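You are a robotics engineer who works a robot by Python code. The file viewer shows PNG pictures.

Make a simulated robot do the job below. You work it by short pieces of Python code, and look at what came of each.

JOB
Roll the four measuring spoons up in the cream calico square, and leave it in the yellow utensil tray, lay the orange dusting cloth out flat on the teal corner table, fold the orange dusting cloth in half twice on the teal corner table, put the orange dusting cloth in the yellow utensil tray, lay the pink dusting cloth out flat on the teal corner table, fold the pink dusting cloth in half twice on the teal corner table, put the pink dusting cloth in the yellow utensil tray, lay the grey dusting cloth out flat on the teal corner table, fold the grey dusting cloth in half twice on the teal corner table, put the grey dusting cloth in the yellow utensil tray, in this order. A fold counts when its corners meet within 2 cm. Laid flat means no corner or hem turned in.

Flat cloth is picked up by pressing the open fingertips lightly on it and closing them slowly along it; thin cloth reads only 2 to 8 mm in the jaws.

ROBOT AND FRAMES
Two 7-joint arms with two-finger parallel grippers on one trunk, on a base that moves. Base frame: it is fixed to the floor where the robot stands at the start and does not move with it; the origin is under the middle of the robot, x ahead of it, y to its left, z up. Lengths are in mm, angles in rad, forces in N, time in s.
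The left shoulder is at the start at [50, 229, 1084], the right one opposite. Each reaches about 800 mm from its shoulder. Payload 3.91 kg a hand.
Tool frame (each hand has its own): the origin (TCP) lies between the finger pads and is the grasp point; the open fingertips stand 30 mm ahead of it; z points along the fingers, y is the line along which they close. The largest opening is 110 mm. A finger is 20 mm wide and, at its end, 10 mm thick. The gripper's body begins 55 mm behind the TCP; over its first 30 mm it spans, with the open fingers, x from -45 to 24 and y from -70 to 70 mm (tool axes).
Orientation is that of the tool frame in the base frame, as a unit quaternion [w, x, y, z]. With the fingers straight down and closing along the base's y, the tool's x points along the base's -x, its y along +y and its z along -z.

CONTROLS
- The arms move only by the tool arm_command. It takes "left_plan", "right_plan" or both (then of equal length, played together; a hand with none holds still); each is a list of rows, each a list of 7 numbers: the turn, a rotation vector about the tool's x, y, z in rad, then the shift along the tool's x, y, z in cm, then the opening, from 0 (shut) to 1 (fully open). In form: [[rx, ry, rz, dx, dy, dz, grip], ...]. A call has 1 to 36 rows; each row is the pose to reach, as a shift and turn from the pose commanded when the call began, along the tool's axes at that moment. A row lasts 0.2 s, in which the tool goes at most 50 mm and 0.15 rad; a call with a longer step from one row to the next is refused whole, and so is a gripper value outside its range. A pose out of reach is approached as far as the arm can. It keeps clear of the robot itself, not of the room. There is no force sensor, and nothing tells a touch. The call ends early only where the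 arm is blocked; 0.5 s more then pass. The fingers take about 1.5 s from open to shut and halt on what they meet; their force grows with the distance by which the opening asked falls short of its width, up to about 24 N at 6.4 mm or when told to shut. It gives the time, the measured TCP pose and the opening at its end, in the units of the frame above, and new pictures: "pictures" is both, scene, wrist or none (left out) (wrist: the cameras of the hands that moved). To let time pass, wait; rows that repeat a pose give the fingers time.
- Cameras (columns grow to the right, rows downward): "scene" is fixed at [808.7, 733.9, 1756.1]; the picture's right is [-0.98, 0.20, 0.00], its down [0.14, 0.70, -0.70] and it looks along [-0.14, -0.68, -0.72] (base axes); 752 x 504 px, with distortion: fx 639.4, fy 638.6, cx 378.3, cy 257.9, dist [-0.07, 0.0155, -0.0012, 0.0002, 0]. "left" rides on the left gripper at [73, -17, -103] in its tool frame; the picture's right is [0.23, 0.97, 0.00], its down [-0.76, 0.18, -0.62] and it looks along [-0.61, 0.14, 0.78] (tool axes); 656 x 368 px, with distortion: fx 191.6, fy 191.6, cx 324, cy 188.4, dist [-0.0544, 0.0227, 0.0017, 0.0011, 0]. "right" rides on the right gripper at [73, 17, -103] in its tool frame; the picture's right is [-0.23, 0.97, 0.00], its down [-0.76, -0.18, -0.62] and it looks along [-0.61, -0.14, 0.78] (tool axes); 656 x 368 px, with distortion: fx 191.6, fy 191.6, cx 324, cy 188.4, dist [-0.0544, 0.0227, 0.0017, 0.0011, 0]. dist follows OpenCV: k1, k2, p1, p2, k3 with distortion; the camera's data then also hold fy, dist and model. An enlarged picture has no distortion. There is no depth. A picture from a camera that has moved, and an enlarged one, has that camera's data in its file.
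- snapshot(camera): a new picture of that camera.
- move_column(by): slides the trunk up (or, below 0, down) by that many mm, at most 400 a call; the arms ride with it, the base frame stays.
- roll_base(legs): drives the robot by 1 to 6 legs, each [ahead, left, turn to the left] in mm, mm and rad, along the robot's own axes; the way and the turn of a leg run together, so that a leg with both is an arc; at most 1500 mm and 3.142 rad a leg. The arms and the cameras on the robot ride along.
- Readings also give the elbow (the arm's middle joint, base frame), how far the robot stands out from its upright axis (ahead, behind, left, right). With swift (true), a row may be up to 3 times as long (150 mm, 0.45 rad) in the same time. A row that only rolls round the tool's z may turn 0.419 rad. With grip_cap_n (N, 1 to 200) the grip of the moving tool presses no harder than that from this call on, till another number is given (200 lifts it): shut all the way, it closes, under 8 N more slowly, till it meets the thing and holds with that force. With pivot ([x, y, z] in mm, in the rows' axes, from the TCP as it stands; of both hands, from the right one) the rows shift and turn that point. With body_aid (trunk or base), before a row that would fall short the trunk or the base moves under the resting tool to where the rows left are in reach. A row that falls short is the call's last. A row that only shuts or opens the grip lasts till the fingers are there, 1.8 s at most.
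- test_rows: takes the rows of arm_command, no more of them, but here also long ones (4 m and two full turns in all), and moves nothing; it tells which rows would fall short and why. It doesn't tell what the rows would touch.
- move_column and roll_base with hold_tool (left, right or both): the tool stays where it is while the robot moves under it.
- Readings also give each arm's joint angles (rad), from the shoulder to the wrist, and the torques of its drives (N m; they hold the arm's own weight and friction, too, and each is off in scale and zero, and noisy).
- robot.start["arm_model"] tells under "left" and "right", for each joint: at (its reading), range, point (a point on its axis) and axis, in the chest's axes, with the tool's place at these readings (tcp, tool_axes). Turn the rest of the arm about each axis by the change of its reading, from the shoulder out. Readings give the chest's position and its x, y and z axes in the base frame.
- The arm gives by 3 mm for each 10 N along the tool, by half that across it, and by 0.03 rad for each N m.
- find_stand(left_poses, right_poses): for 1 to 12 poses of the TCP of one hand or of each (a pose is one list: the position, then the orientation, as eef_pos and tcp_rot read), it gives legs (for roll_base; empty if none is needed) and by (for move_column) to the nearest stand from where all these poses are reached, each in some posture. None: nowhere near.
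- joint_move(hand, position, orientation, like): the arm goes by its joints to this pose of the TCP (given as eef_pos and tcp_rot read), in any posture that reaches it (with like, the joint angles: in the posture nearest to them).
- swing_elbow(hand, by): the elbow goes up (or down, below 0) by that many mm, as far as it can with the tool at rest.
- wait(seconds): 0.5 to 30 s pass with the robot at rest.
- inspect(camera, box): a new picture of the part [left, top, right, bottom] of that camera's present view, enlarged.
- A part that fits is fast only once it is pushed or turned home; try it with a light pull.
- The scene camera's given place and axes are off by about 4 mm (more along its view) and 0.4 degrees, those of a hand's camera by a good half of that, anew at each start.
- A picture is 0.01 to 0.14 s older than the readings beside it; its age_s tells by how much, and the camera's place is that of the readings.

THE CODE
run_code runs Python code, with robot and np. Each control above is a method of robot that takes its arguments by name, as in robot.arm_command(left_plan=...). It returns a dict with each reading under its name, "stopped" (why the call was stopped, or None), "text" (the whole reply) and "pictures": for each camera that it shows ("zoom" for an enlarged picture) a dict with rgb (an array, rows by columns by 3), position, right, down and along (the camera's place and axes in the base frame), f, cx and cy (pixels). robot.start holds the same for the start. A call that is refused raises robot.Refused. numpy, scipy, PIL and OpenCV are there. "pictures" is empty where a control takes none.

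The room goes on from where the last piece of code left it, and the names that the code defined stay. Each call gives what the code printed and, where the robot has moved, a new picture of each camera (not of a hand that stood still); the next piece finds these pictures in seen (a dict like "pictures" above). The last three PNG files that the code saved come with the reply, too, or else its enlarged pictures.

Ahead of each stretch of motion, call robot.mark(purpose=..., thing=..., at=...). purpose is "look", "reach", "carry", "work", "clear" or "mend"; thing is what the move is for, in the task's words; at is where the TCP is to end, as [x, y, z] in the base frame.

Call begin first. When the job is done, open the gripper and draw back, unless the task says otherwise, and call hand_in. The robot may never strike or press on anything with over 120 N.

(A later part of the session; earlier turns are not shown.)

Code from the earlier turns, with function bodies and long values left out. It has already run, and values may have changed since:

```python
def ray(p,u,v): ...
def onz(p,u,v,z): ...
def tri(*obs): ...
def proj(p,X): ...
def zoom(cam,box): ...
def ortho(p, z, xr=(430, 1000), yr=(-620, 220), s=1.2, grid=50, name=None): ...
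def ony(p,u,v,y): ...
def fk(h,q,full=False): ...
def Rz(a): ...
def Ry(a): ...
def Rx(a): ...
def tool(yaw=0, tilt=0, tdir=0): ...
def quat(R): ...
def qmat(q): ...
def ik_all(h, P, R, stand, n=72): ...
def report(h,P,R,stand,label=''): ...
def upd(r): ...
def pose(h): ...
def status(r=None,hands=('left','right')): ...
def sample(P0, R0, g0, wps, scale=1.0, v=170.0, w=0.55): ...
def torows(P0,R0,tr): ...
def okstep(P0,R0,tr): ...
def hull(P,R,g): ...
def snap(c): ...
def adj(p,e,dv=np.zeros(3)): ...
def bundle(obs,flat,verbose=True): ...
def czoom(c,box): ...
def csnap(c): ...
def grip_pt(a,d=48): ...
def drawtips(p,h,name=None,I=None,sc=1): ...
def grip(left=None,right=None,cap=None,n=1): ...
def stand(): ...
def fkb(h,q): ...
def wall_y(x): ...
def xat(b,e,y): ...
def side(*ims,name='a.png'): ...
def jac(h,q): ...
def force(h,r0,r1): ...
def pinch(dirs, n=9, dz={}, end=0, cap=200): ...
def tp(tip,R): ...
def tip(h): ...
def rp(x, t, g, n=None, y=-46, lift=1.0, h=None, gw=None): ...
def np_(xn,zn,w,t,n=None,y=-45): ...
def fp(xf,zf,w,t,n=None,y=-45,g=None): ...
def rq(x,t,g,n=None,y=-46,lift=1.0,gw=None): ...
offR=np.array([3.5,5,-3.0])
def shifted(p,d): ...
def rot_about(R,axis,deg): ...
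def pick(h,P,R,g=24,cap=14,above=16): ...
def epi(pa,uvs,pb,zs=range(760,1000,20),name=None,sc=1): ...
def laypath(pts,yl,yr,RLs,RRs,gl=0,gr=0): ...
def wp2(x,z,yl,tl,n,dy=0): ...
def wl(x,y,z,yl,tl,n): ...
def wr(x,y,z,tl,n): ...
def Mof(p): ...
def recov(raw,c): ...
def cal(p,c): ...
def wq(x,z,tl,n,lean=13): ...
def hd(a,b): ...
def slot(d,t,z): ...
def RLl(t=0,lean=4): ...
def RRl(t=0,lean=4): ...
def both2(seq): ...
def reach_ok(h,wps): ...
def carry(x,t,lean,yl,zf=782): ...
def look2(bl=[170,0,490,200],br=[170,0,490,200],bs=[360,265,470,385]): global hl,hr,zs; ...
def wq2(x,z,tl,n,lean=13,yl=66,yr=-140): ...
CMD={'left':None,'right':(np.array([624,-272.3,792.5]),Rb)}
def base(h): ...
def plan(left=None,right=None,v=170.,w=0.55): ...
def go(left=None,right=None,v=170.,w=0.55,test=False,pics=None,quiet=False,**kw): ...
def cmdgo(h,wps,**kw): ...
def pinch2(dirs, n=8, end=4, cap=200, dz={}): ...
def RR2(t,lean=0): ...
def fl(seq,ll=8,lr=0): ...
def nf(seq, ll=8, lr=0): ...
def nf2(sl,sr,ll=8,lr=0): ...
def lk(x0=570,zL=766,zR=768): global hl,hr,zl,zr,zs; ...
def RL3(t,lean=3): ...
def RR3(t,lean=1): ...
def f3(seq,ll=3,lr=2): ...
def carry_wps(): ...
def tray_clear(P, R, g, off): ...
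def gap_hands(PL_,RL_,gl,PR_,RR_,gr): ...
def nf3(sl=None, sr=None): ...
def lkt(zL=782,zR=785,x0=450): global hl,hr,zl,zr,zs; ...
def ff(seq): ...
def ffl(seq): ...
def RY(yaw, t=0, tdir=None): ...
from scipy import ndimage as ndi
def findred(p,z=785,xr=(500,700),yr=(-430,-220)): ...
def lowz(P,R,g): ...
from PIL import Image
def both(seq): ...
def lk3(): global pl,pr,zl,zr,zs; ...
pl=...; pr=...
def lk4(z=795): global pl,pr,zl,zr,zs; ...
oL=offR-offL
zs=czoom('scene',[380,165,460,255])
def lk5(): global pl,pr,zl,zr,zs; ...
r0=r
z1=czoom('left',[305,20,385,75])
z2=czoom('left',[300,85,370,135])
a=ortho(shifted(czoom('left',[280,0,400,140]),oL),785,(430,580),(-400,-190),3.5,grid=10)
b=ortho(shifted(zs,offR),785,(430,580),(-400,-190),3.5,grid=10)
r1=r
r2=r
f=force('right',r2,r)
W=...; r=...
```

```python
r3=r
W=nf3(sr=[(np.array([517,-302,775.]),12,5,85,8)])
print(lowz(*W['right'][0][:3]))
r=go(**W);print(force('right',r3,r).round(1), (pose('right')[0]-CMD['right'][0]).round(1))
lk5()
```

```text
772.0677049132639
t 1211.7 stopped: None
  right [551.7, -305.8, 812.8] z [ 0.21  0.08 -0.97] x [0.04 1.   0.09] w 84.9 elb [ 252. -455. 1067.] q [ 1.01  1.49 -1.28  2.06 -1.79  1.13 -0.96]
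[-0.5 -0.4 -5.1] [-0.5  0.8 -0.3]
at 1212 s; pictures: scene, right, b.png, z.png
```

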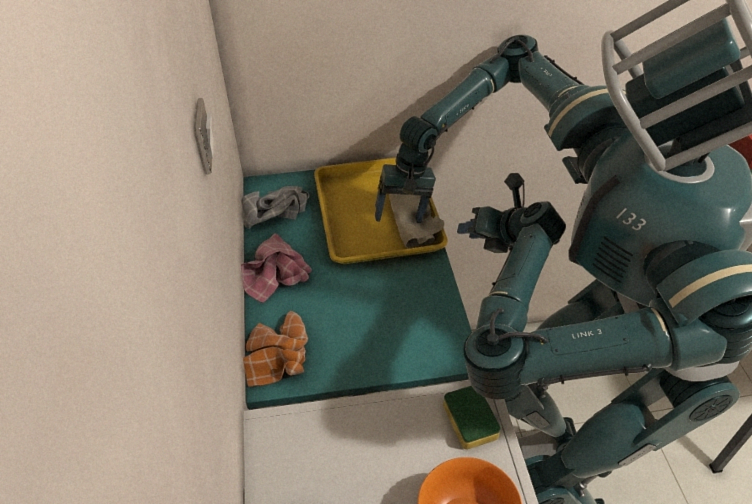

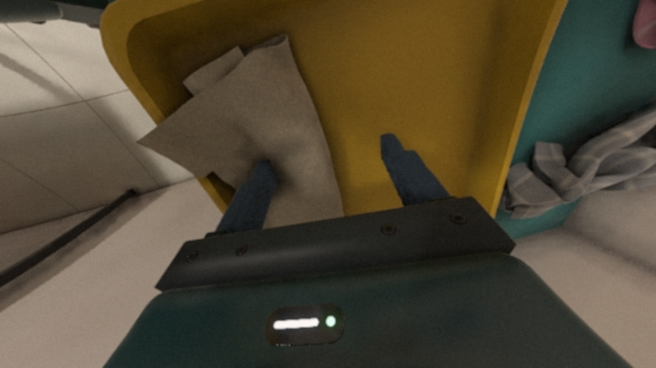

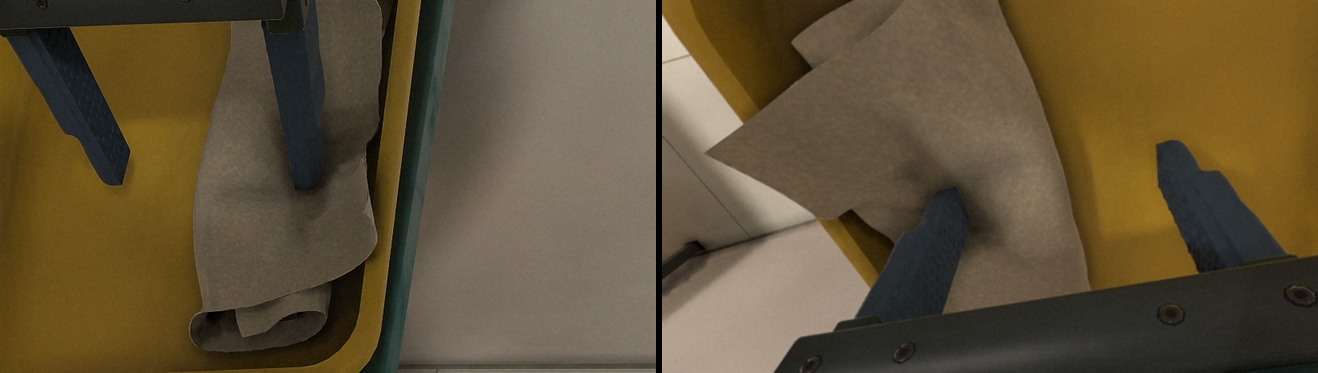

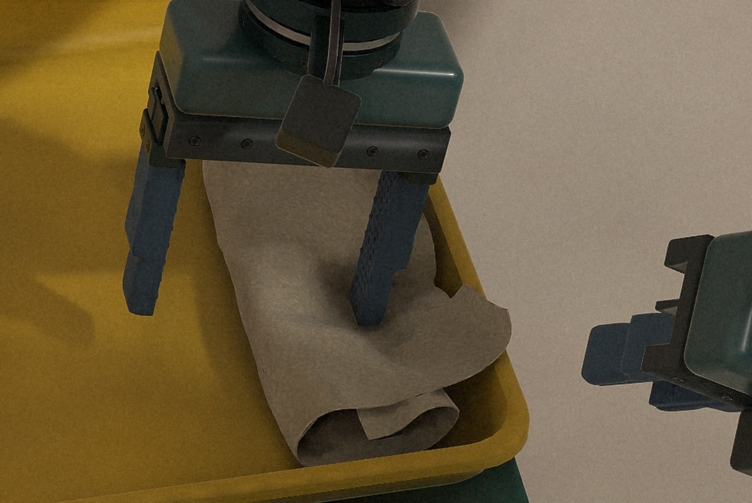

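```python
zl=czoom('left',[320,50,380,110]);zr=czoom('right',[120,90,260,210]);zs=czoom('scene',[415,205,460,245])
side(zl['rgb'],zr['rgb'],name='b.png');Image.fromarray(zs['rgb']).save('z.png')
print(zl['rgb'].shape,zs['rgb'].shape)
```

```text
(373, 656, 3) (503, 752, 3)
at 1212 s; pictures: b.png, z.png
```

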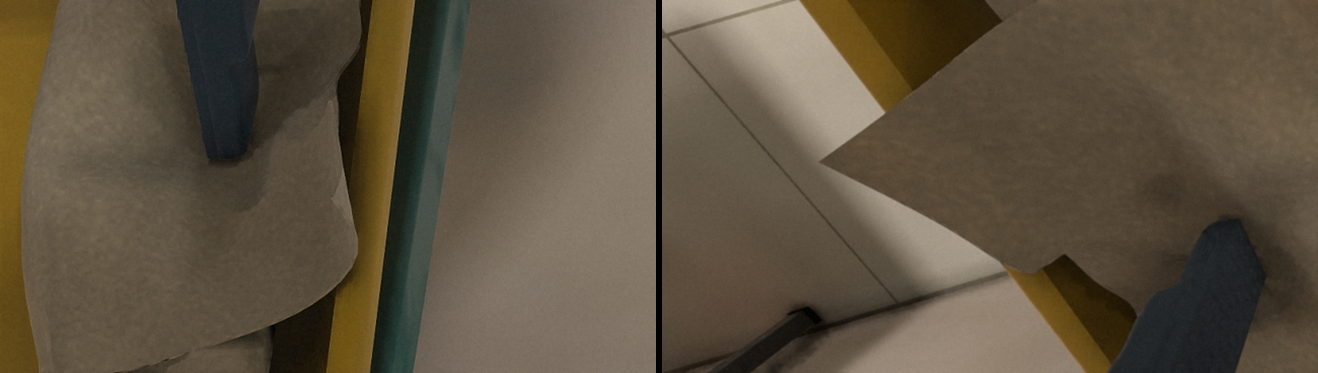

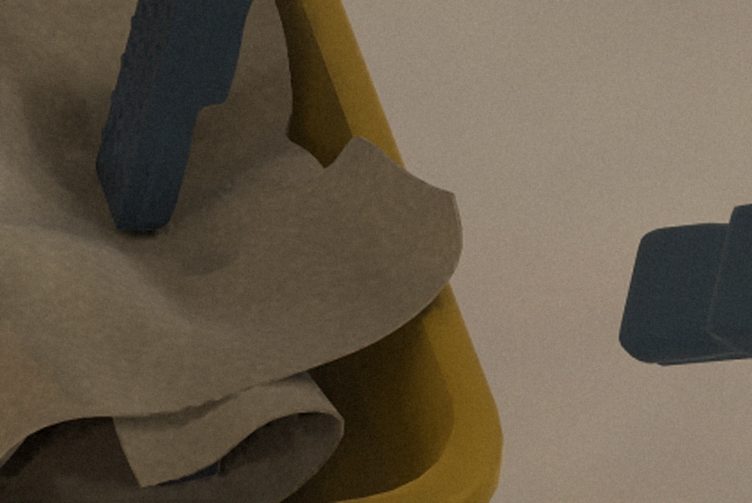

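```python
zlR=shifted(zl,oL);zsR=shifted(zs,offR)
print(tri((zr,158,162),(zsR,455,193)))
print(tri((zr,158,162),(zlR,333,197)))
print(tri((zsR,455,193),(zlR,333,197)))
print('notch',tri((zr,402,255),(zsR,327,167)), 'bump',tri((zr,365,272),(zsR,357,138)))
for zz in (795,800,805,810,815): print(zz,onz(zlR,357,250,zz).round(),onz(zsR,460,255,zz).round())
```

```text
(array([ 465.72964214, -243.89677491,  814.71269447]), [0.5, 0.5])
(array([ 463.82921318, -244.53355708,  813.59320162]), [0.6, 0.6])
(array([ 464.68841443, -247.5512102 ,  810.60799874]), [0.1, 0.1])
notch (array([ 478.09640835, -278.6812912 ,  791.92614174]), [0.2, 0.2]) bump (array([ 473.3329504 , -277.12792705,  799.55920302]), [0.4, 0.4])
795 [ 463. -246.  795.] [ 462. -248.  795.]
800 [ 462. -242.  800.] [ 464. -243.  800.]
805 [ 460. -239.  805.] [ 466. -238.  805.]
810 [ 459. -235.  810.] [ 468. -233.  810.]
815 [ 457. -232.  815.] [ 470. -228.  815.]
at 1212 s; pictures: none, as the robot has not moved
```

```python
PR,RR=CMD['right']
for t,l in((10,42),(15,42),(20,42),(15,45)):
    A=RLl(t,l);P=tp(np.array([466,-257,805.])-oL,A)
    print(t,l,gap_hands(P+oL,A,24,PR,RR,85)[0], go(left=[(P-A[:,2]*35,A,24,8),(P,A,24,5)],test=True))
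```

```text
left rows 13 min tip z 793 body z 824 max x 529 y -276..-1
every row is in reach
10 42 12.6 True
left rows 13 min tip z 791 body z 817 max x 525 y -276..-1
every row is in reach
15 42 18.7 True
left rows 13 min tip z 790 body z 811 max x 520 y -275..-1
every row is in reach
20 42 25.6 True
left rows 13 min tip z 791 body z 813 max x 526 y -275..-0
every row is in reach
15 45 19.0 True
at 1212 s; pictures: scene
```

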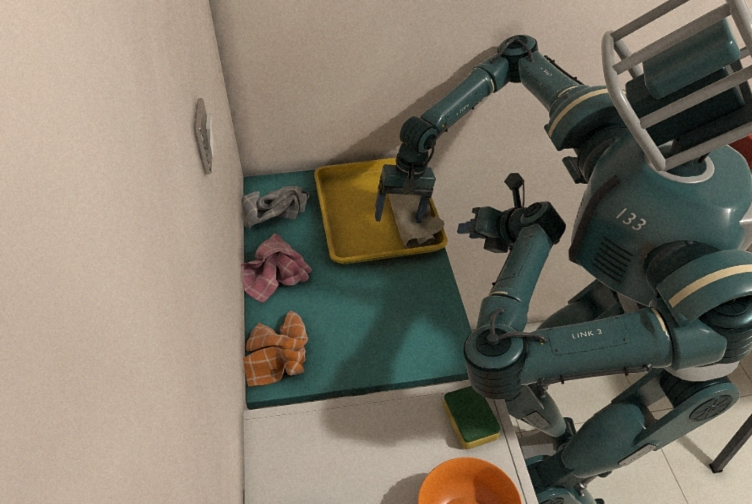

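```python
A=RLl(20,42);P=tp(np.array([465,-256,807.])-oL,A)
W=nf3(sr=[(np.array([517,-302,778.]),12,22,85,9),(np.array([517,-302,778.]),12,22,85,5)])
PR2,RR2=W['right'][0][:2]
print(lowz(PR2,RR2,85),gap_hands(P+oL,A,22,PR2,RR2,85), lowz(P+oL,A,22),lowz(P+oL,A,0))
W['left']=[(P-A[:,2]*40,A,22,9),(P,A,22,5)]
robot.mark(purpose='reach',thing='cream calico square (free corner)',at=P.round().tolist())
if go(**W,test=True):
    r=go(**W)
    zl=czoom('left',[280,110,380,200]);zr=czoom('right',[100,60,300,220]);zs=czoom('scene',[410,195,470,250])
    side(zl['rgb'],zr['rgb'],name='b.png');Image.fromarray(zs['rgb']).save('z.png')
```

```text
772.2575402181035 (43.0, array([ 482., -264.,  820.]), array([ 495., -303.,  806.])) 793.524489222464 797.2904702061725
left rows 14 min tip z 792 body z 813 max x 519 y -274..1
right rows 14 min tip z 772 body z 833 max x 610 y -408..-222
every row is in reach
t 1215.1 stopped: None
  left [451.1, -245.4, 826.4] z [ 0.21 -0.68 -0.7 ] x [-0.27 -0.73  0.63] w 21.2 elb [500. 171. 978.] q [ 1.19 -0.37 -1.73  1.49 -2.5   0.94  0.38]
  right [551.3, -314.7, 813.6] z [ 0.22  0.37 -0.91] x [-0.03  0.93  0.37] w 84.9 elb [ 233. -456. 1077.] q [ 0.97  1.56 -1.29  1.91 -1.34  0.96 -1.39]
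at 1216 s; pictures: scene, right, left, b.png, z.png
```

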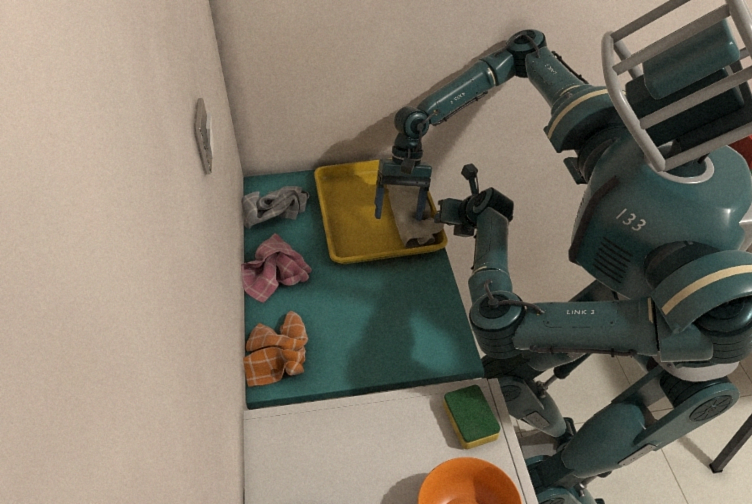

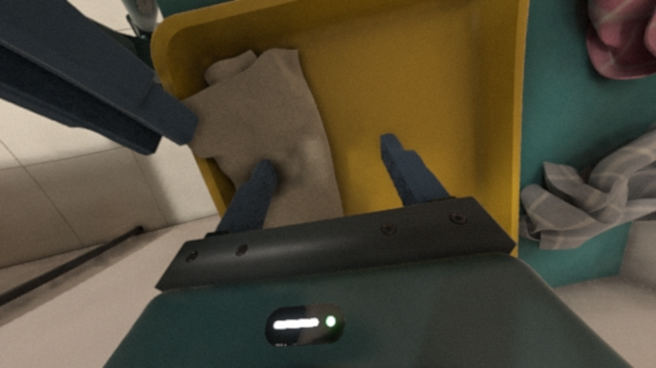

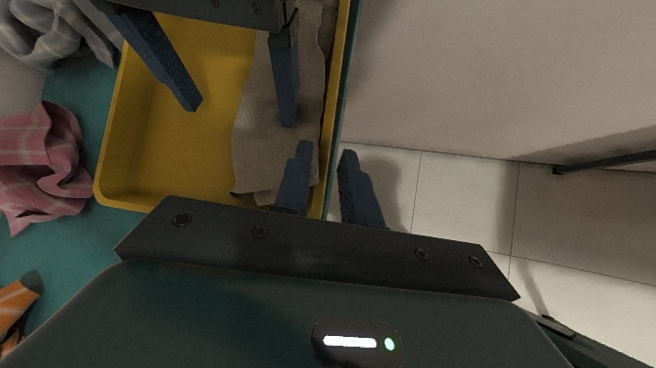

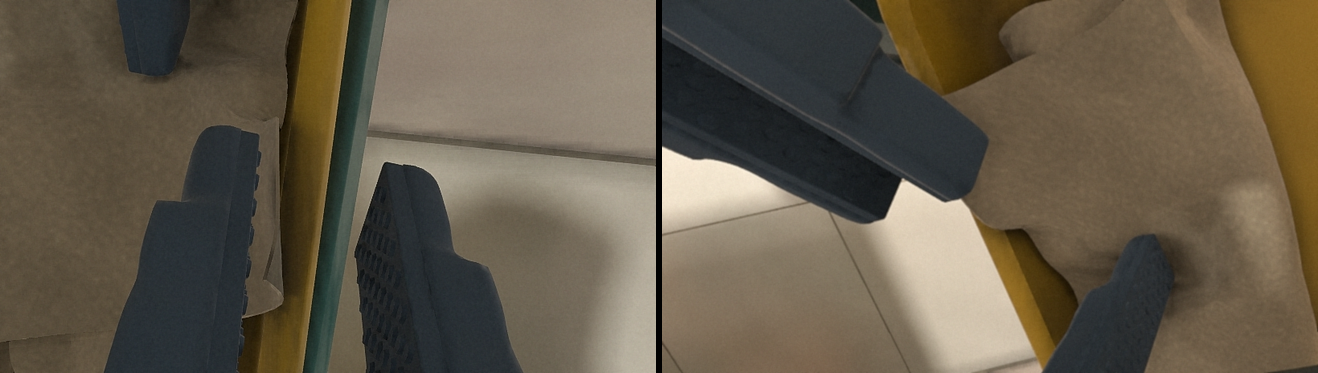

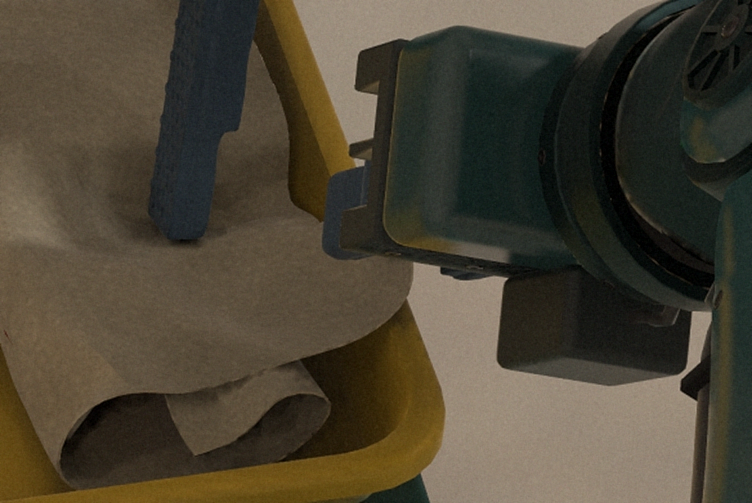

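```python
P1=tp(np.array([470,-256,808.5])-oL,A)
r=go(left=[(P1,A,4.5,5)],grip_cap_n=200,quiet=True)
r=go(left=[(P1,A,0,5)],grip_cap_n=5)
zl=czoom('left',[280,110,380,200]);zr=czoom('right',[100,60,300,220]);side(zl['rgb'],zr['rgb'],name='b.png')
```

```text
t 1222.2 stopped: None
  left [456.3, -244.9, 828.1] z [ 0.21 -0.68 -0.7 ] x [-0.27 -0.73  0.63] w 1.8 elb [501. 172. 980.] q [ 1.2  -0.36 -1.72  1.48 -2.49  0.93  0.37]
at 1223 s; pictures: scene, left, b.png
```

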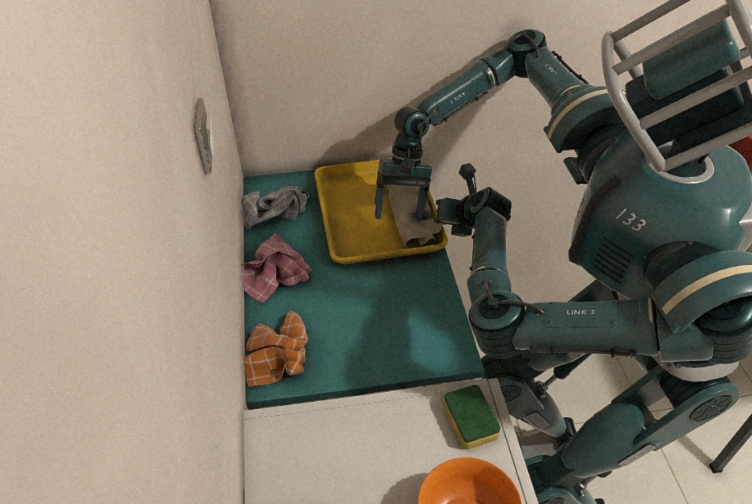

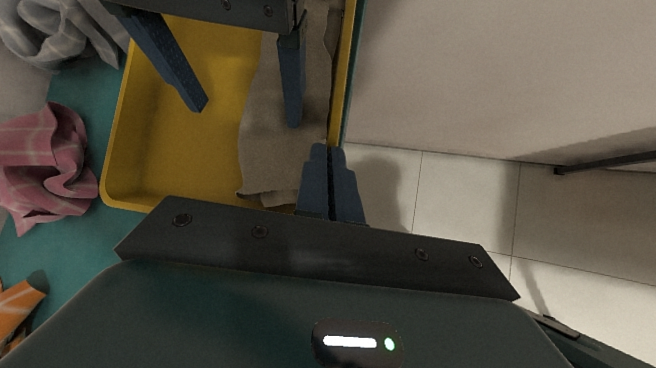

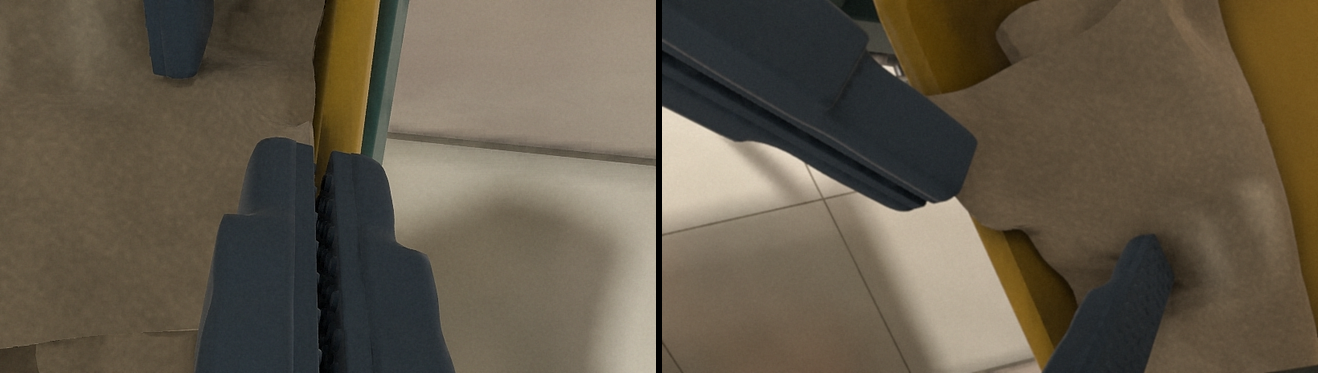

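```python
robot.mark(purpose='mend',thing='inner flap of the cream calico square',at=[520,-222,900])
W=nf3(sr=[(np.array([518,-312,805.]),14,22,70,4),(np.array([505,-345,822.]),24,22,30,4),(np.array([490,-365,818.]),30,22,0,5)])
Ls=[((468,-252,818),20,42,4),((482,-243,850),18,42,4),((527,-236,876),12,40,5)]
W['left']=[(tp(np.array(p,float)-oL,RLl(t,l)),RLl(t,l),0,n) for p,t,l,n in Ls]
for a,b in zip(W['left'],W['right']): print(gap_hands(a[0]+oL,a[1],0,b[0],b[1],b[2])[0],hull(*b[:3])[1][:,1].min())
def lk6(z=785):
    global pl,pr,zs,zl,zr
    pl=csnap('left');pr=csnap('right')
    zl=czoom('left',[270,20,450,190]);zr=czoom('right',[200,20,440,200]);side(zl['rgb'],zr['rgb'],name='b.png')
    a=ortho(shifted(zl,oL),z,(450,600),(-450,-190),3,grid=10)
    b=ortho(zr,z,(450,600),(-450,-190),3,grid=10)
    side(a,b,name='a.png')
    zs=czoom('scene',[375,160,460,255]);Image.fromarray(zs['rgb']).save('z.png')
if go(**W,test=True):
    r=go(**W)
    lk6()
```

```text
56.2 -417.54219072830347
77.5 -447.91494741878444
114.6 -466.23714661978386
left rows 13 min tip z 799 body z 815 max x 587 y -273..-104
right rows 13 min tip z 777 body z 837 max x 609 y -466..-262
every row is in reach
t 1225.7 stopped: None
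  left [516.8, -226.5, 897.0] z [ 0.11 -0.65 -0.75] x [-0.18 -0.75  0.63] w 1.8 elb [ 525.  196. 1019.] q [ 1.34 -0.28 -1.52  1.44 -2.08  0.97  0.1 ]
  right [475.1, -373.9, 841.9] z [ 0.48  0.35 -0.8 ] x [-0.13  0.94  0.33] w 0.0 elb [ 116. -433. 1132.] q [ 1.12  1.99 -1.6   2.07 -1.03  0.63 -1.97]
at 1226 s; pictures: scene, right, left, b.png, a.png, z.png
```

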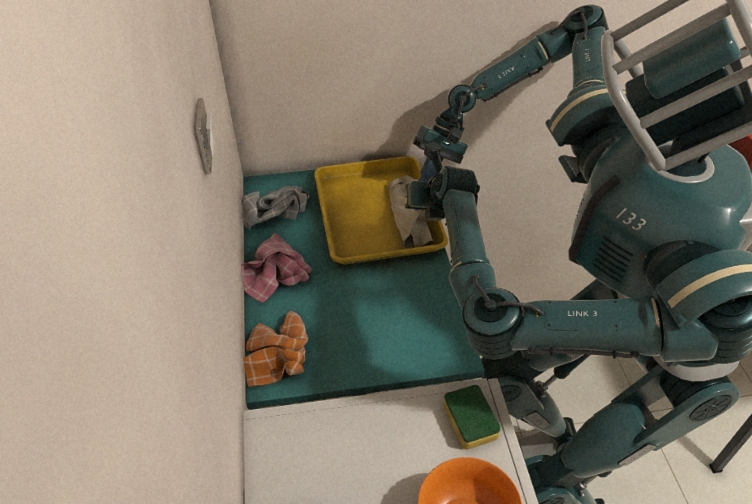

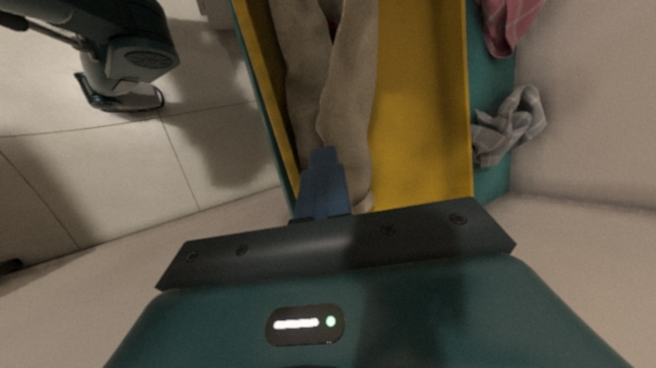

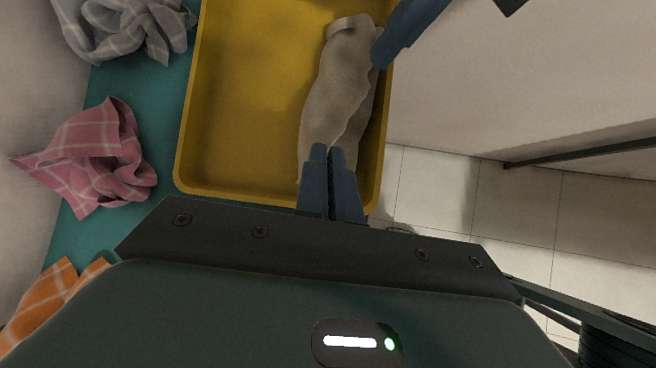

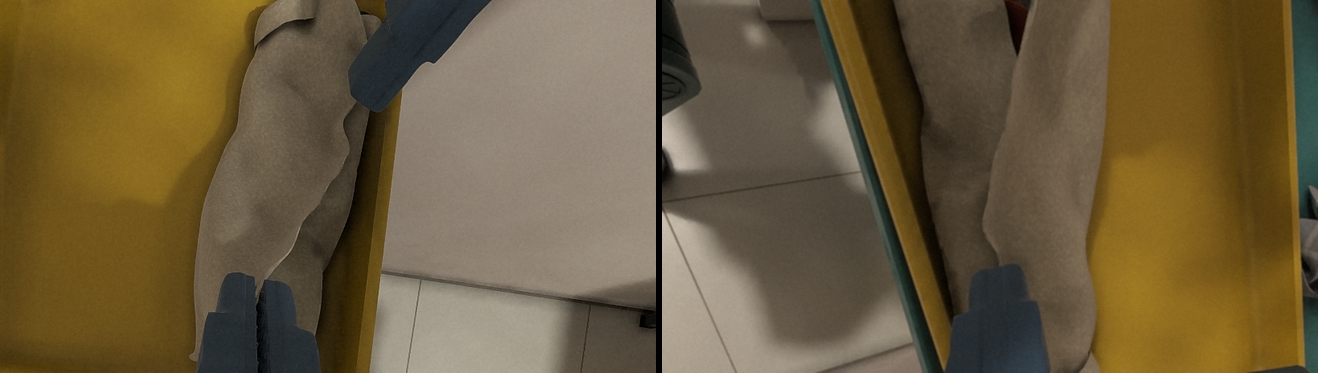

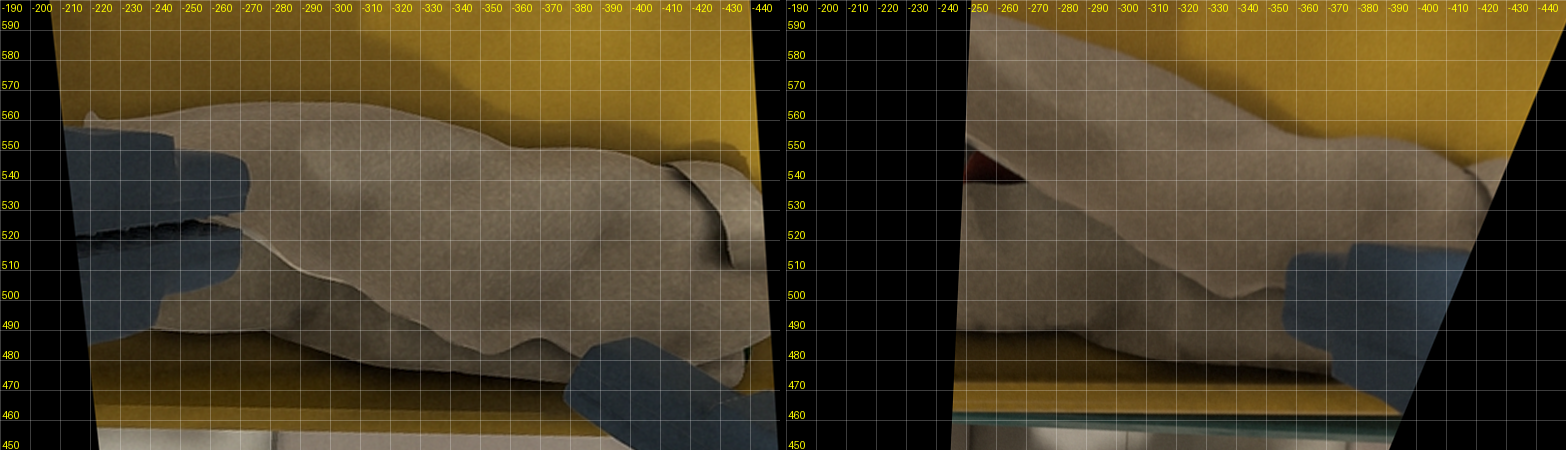

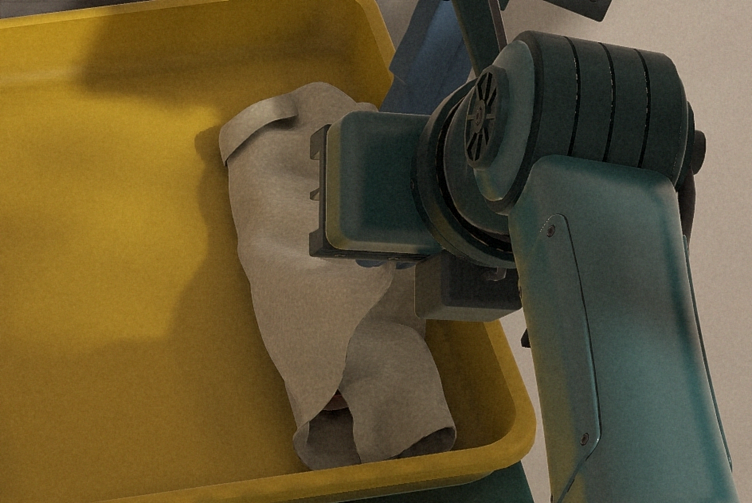

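```python
def lowc(seq,g=0):
    # right hand, shut: (x,y,z of the lowest outer corner of the near finger [y = finger centre], tilt, lean, rows)
    o=[]
    for p,t,l,n in seq:
        R=RRl(t,l);P=tp(np.array(p,float),R);T=hull(P,R,g)[0];c=T[T[:,2].argmin()]
        o.append((P+np.array([p[0]-c[0],0,p[2]-c[2]]),R,g,n))
    return dict(right=o)
def Lt(seq,g=0): return [(tp(np.array(p,float)-oL,RLl(t,l)),RLl(t,l),g,n) for p,t,l,n in seq]
W=lowc([((476,-325,812),26,14,4),((484,-306,799),22,12,4)])
W['left']=Lt([((543,-236,880),9,40,4),((558,-236,882),6,40,4)])
for a,b in zip(W['left'],W['right']): print(gap_hands(a[0]+oL,a[1],0,b[0],b[1],b[2]))
b=lowc([((522,-306,790),24,12,4)])['right'][0];print(gap_hands(a[0]+oL,a[1],0,b[0],b[1],b[2]))
ok=go(**W,test=True)
```

```text
(66.6, array([ 463., -195.,  949.]), array([ 462., -260.,  961.]))
(42.8, array([ 482., -195.,  955.]), array([ 482., -237.,  946.]))
(36.4, array([ 537., -213.,  921.]), array([ 515., -237.,  937.]))
left rows 8 min tip z 867 body z 897 max x 623 y -254..-104
right rows 8 min tip z 799 body z 839 max x 527 y -456..-236
every row is in reach
at 1226 s; pictures: scene
```

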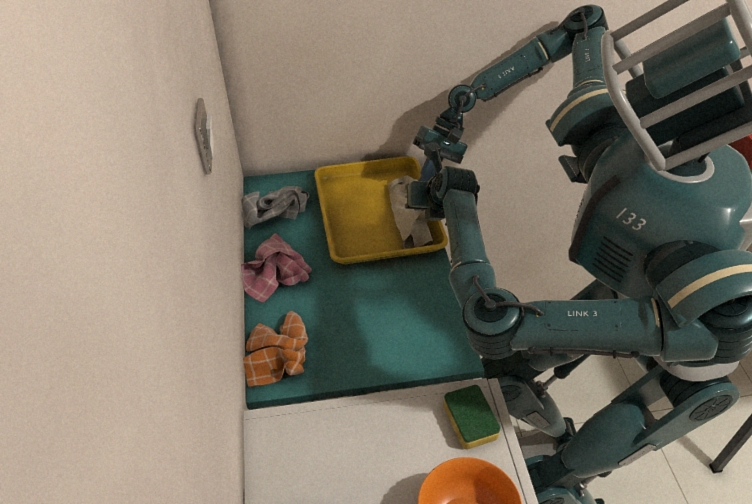

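```python
r=go(**W)
def lk6(z=785):
    global pl,pr,zs,zl,zr
    pl=csnap('left');pr=csnap('right')
    zl=czoom('left',[270,20,450,190]);zr=czoom('right',[220,40,460,240]);side(zl['rgb'],zr['rgb'],name='b.png')
    a=ortho(shifted(zl,oL),z,(450,600),(-450,-190),3,grid=10)
    b=ortho(zr,z,(450,600),(-450,-190),3,grid=10)
    side(a,b,name='a.png')
    zs=czoom('scene',[375,160,460,255]);Image.fromarray(zs['rgb']).save('z.png')
lk6()
```

```text
t 1227.6 stopped: None
  left [550.4, -226.6, 903.0] z [ 0.04 -0.65 -0.76] x [-0.11 -0.76  0.64] w 1.8 elb [ 524.  195. 1019.] q [ 1.33 -0.28 -1.44  1.28 -1.9   0.98 -0.09]
  right [481.4, -310.5, 831.7] z [ 0.38  0.19 -0.91] x [-0.02  0.98  0.2 ] w 0.0 elb [ 159. -445. 1137.] q [ 0.87  1.87 -1.33  2.3  -1.71  0.69 -1.11]
at 1229 s; pictures: scene, right, left, b.png, a.png, z.png
```

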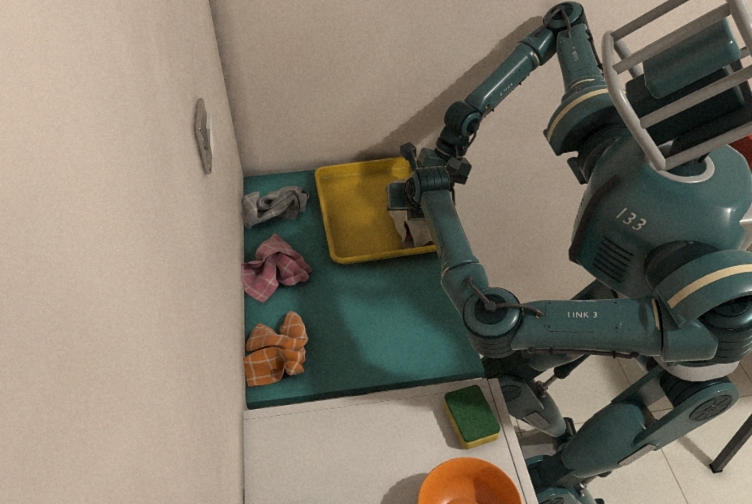

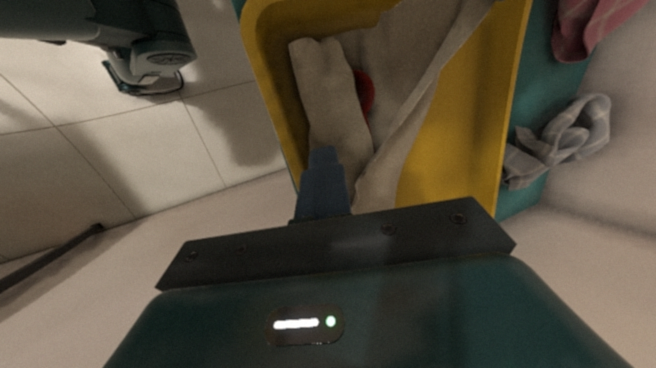

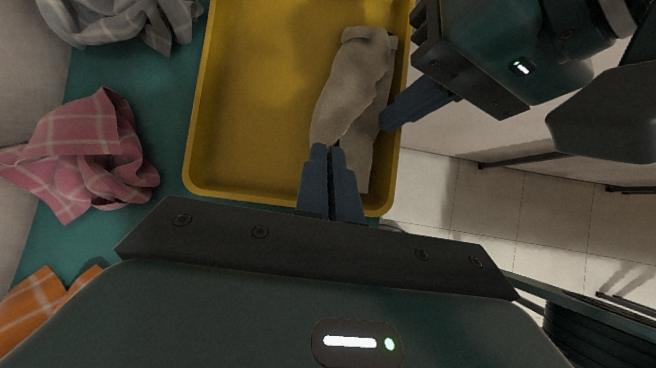

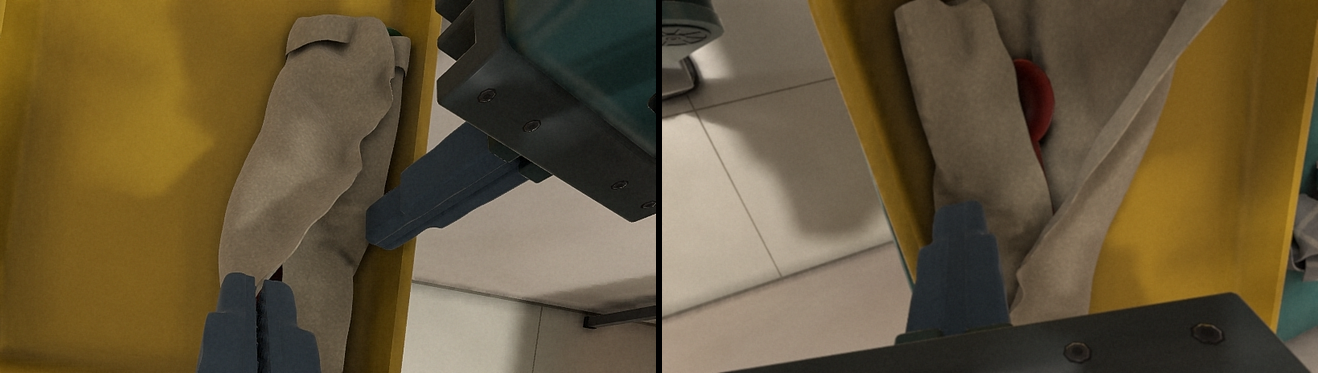

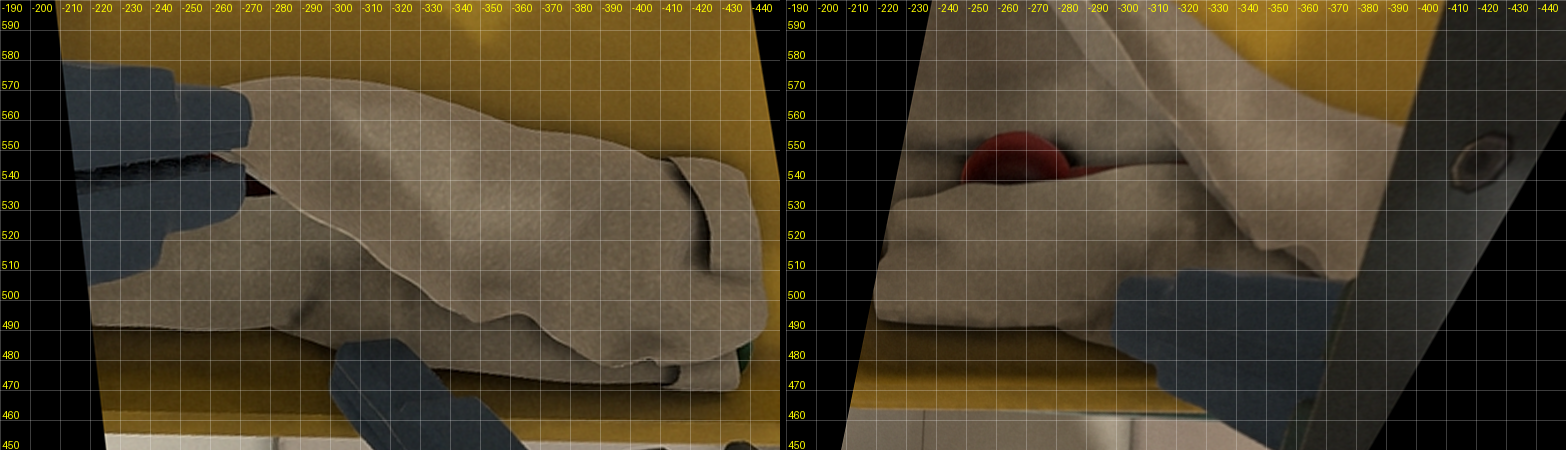

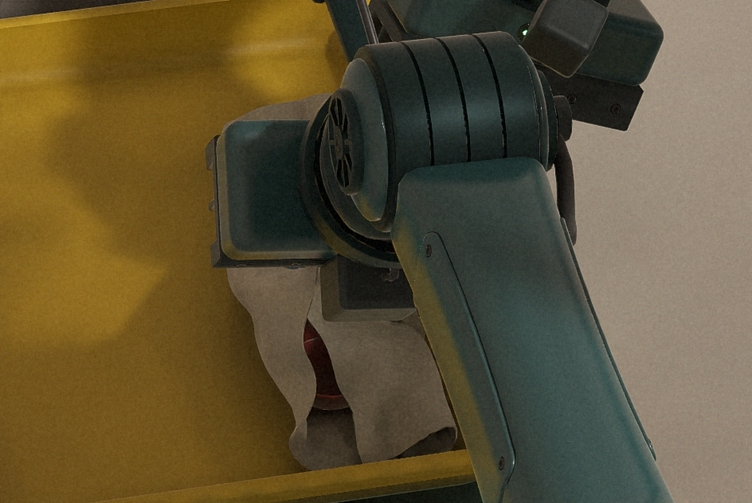

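```python
z1=czoom('left',[355,15,415,65]);Image.fromarray(z1['rgb']).resize((1312,746),Image.LANCZOS).save('l.png')
print(onz(shifted(z1,oL),330,100,778))
print(tip('right'))
```

```text
[ 486.75430041 -451.81786901  778.        ]
[ 492.68122106 -304.84718003  804.48273199]
at 1233 s; pictures: l.png
```

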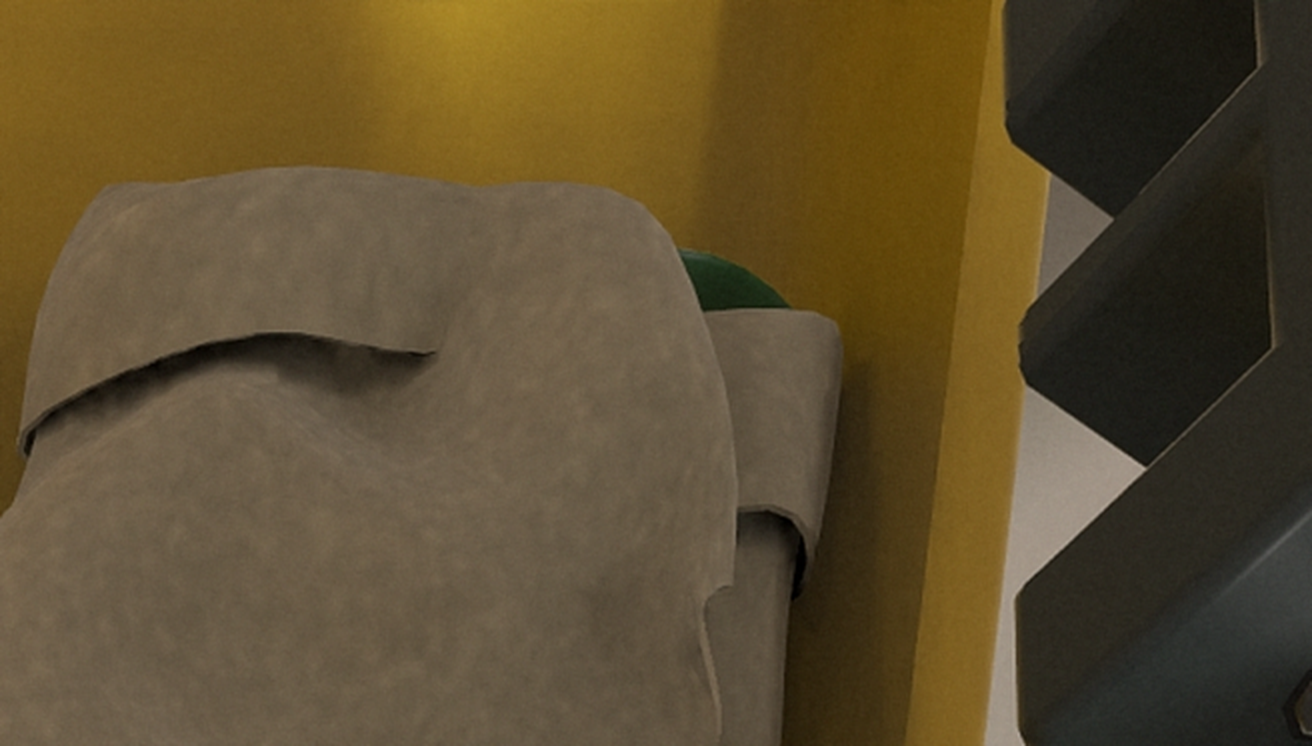

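```python
import time
za=czoom('left',[365,20,405,45]);time.sleep(2.5);zb=czoom('left',[365,20,405,45])
side(za['rgb'],zb['rgb'],name='b.png')
def gmask(p):
    a=p['rgb'].astype(float);return (a[...,1]>a[...,0]*1.25)&(a[...,1]>a[...,2]*1.15)&(a[...,1]>25)
for q in(z1,za,zb):
    m=ndi.binary_opening(gmask(q),iterations=2);v,u=np.nonzero(m);i=v.argmin();print(m.sum(),onz(shifted(q,oL),u[i],v[i],780).round(1))
```

```text
790 [ 482.4 -444.9  780. ]
2573 [ 482.4 -444.9  780. ]
2697 [ 482.3 -445.   780. ]
at 1238 s; pictures: b.png
```

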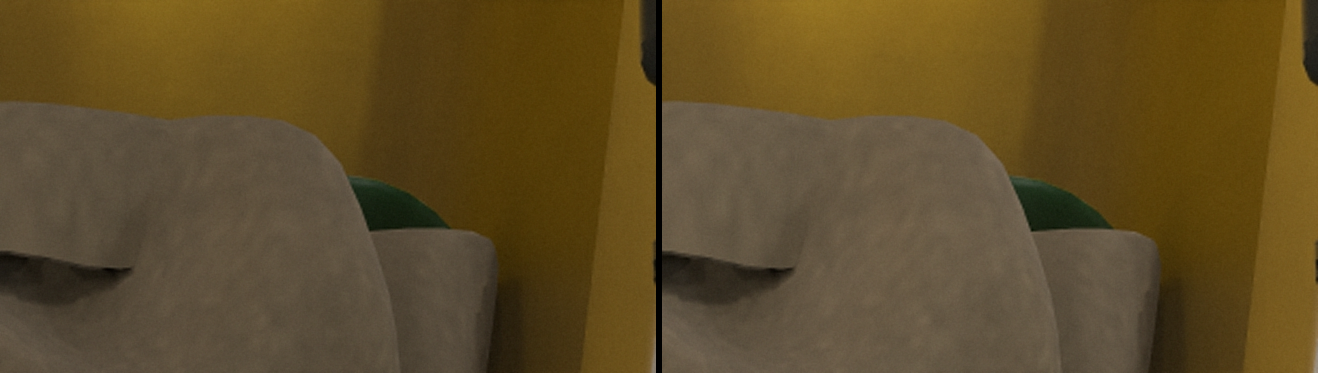

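```python
r0=r
W=lowc([((487,-298,785),22,12,4),((503,-298,785),22,12,5)])
r=go(**W);print(force('right',r0,r).round(1))
lk6()
```

```text
t 1243.7 stopped: None
  right [499.7, -302.7, 817.2] z [ 0.38  0.19 -0.91] x [-0.02  0.98  0.2 ] w 0.0 elb [ 182. -452. 1119.] q [ 0.86  1.78 -1.32  2.26 -1.78  0.7  -1.04]
[ 0.2 -1.1 -3.6]
at 1245 s; pictures: scene, right, b.png, a.png, z.png
```

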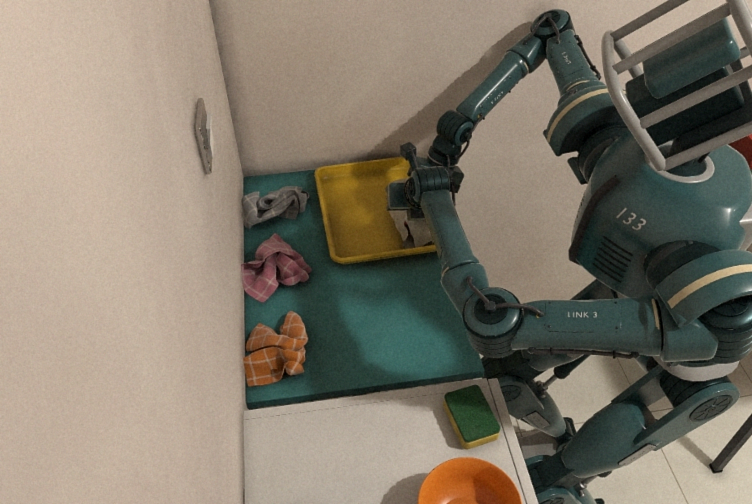

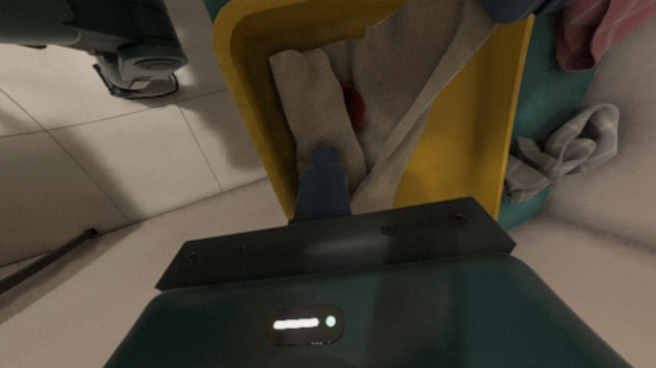

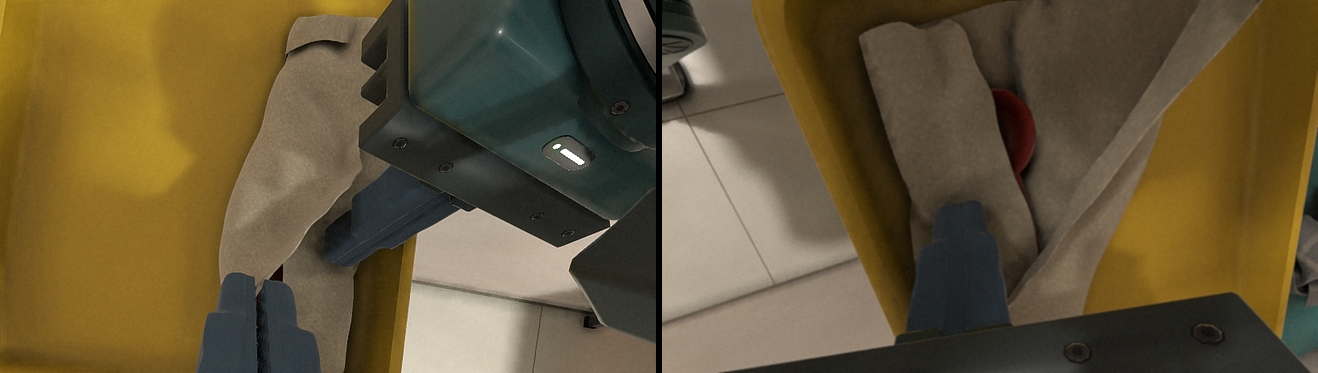

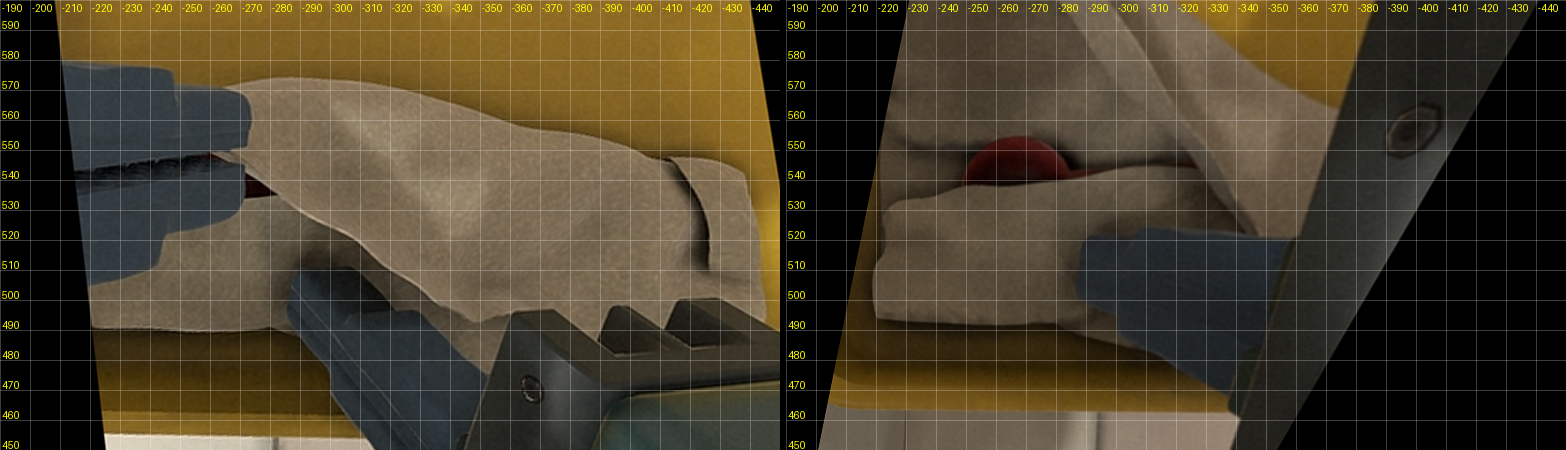

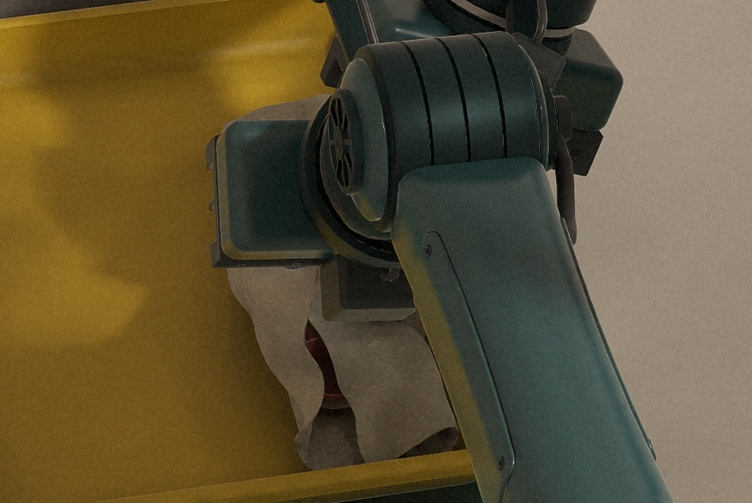

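```python
W=lowc([((489,-287,784),22,12,4),((488.5,-286,776),22,12,3),((498,-286,776),22,12,4)])
a=Lt([((558,-236,882),6,40,4)])[0]
print([gap_hands(a[0]+oL,a[1],0,b[0],b[1],b[2])[0] for b in W['right']+lowc([((514,-286,789),26,16,4)])['right']])
ok=go(**W,test=True)
```

```text
[27.4, 29.1, 29.5, 34.2]
right rows 11 min tip z 776 body z 824 max x 543 y -374..-216
every row is in reach
at 1249 s; pictures: scene
```

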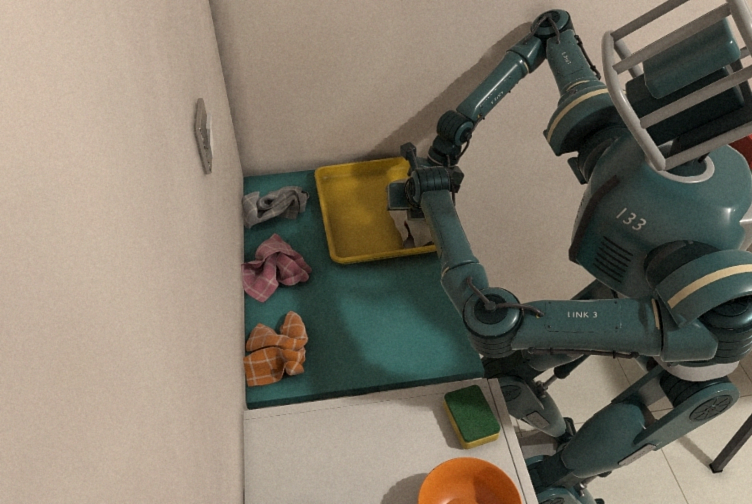

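```python
W=lowc([((489,-287,784),22,15,4),((488.5,-286,776),22,15,3),((498,-286,776),22,15,4)])
r=go(**W);print(force('right',r0,r).round(1),(pose('right')[0]-CMD['right'][0]).round(1))
lk6()
```

```text
t 1254.5 stopped: None
  right [494.8, -292.4, 808.8] z [ 0.37  0.24 -0.9 ] x [-0.04  0.97  0.24] w 0.0 elb [ 183. -452. 1118.] q [ 0.84  1.77 -1.35  2.26 -1.76  0.65 -1.06]
[-0.3 -0.8 -2.9] [-0.8  0.7 -0.2]
at 1256 s; pictures: scene, right, b.png, a.png, z.png
```

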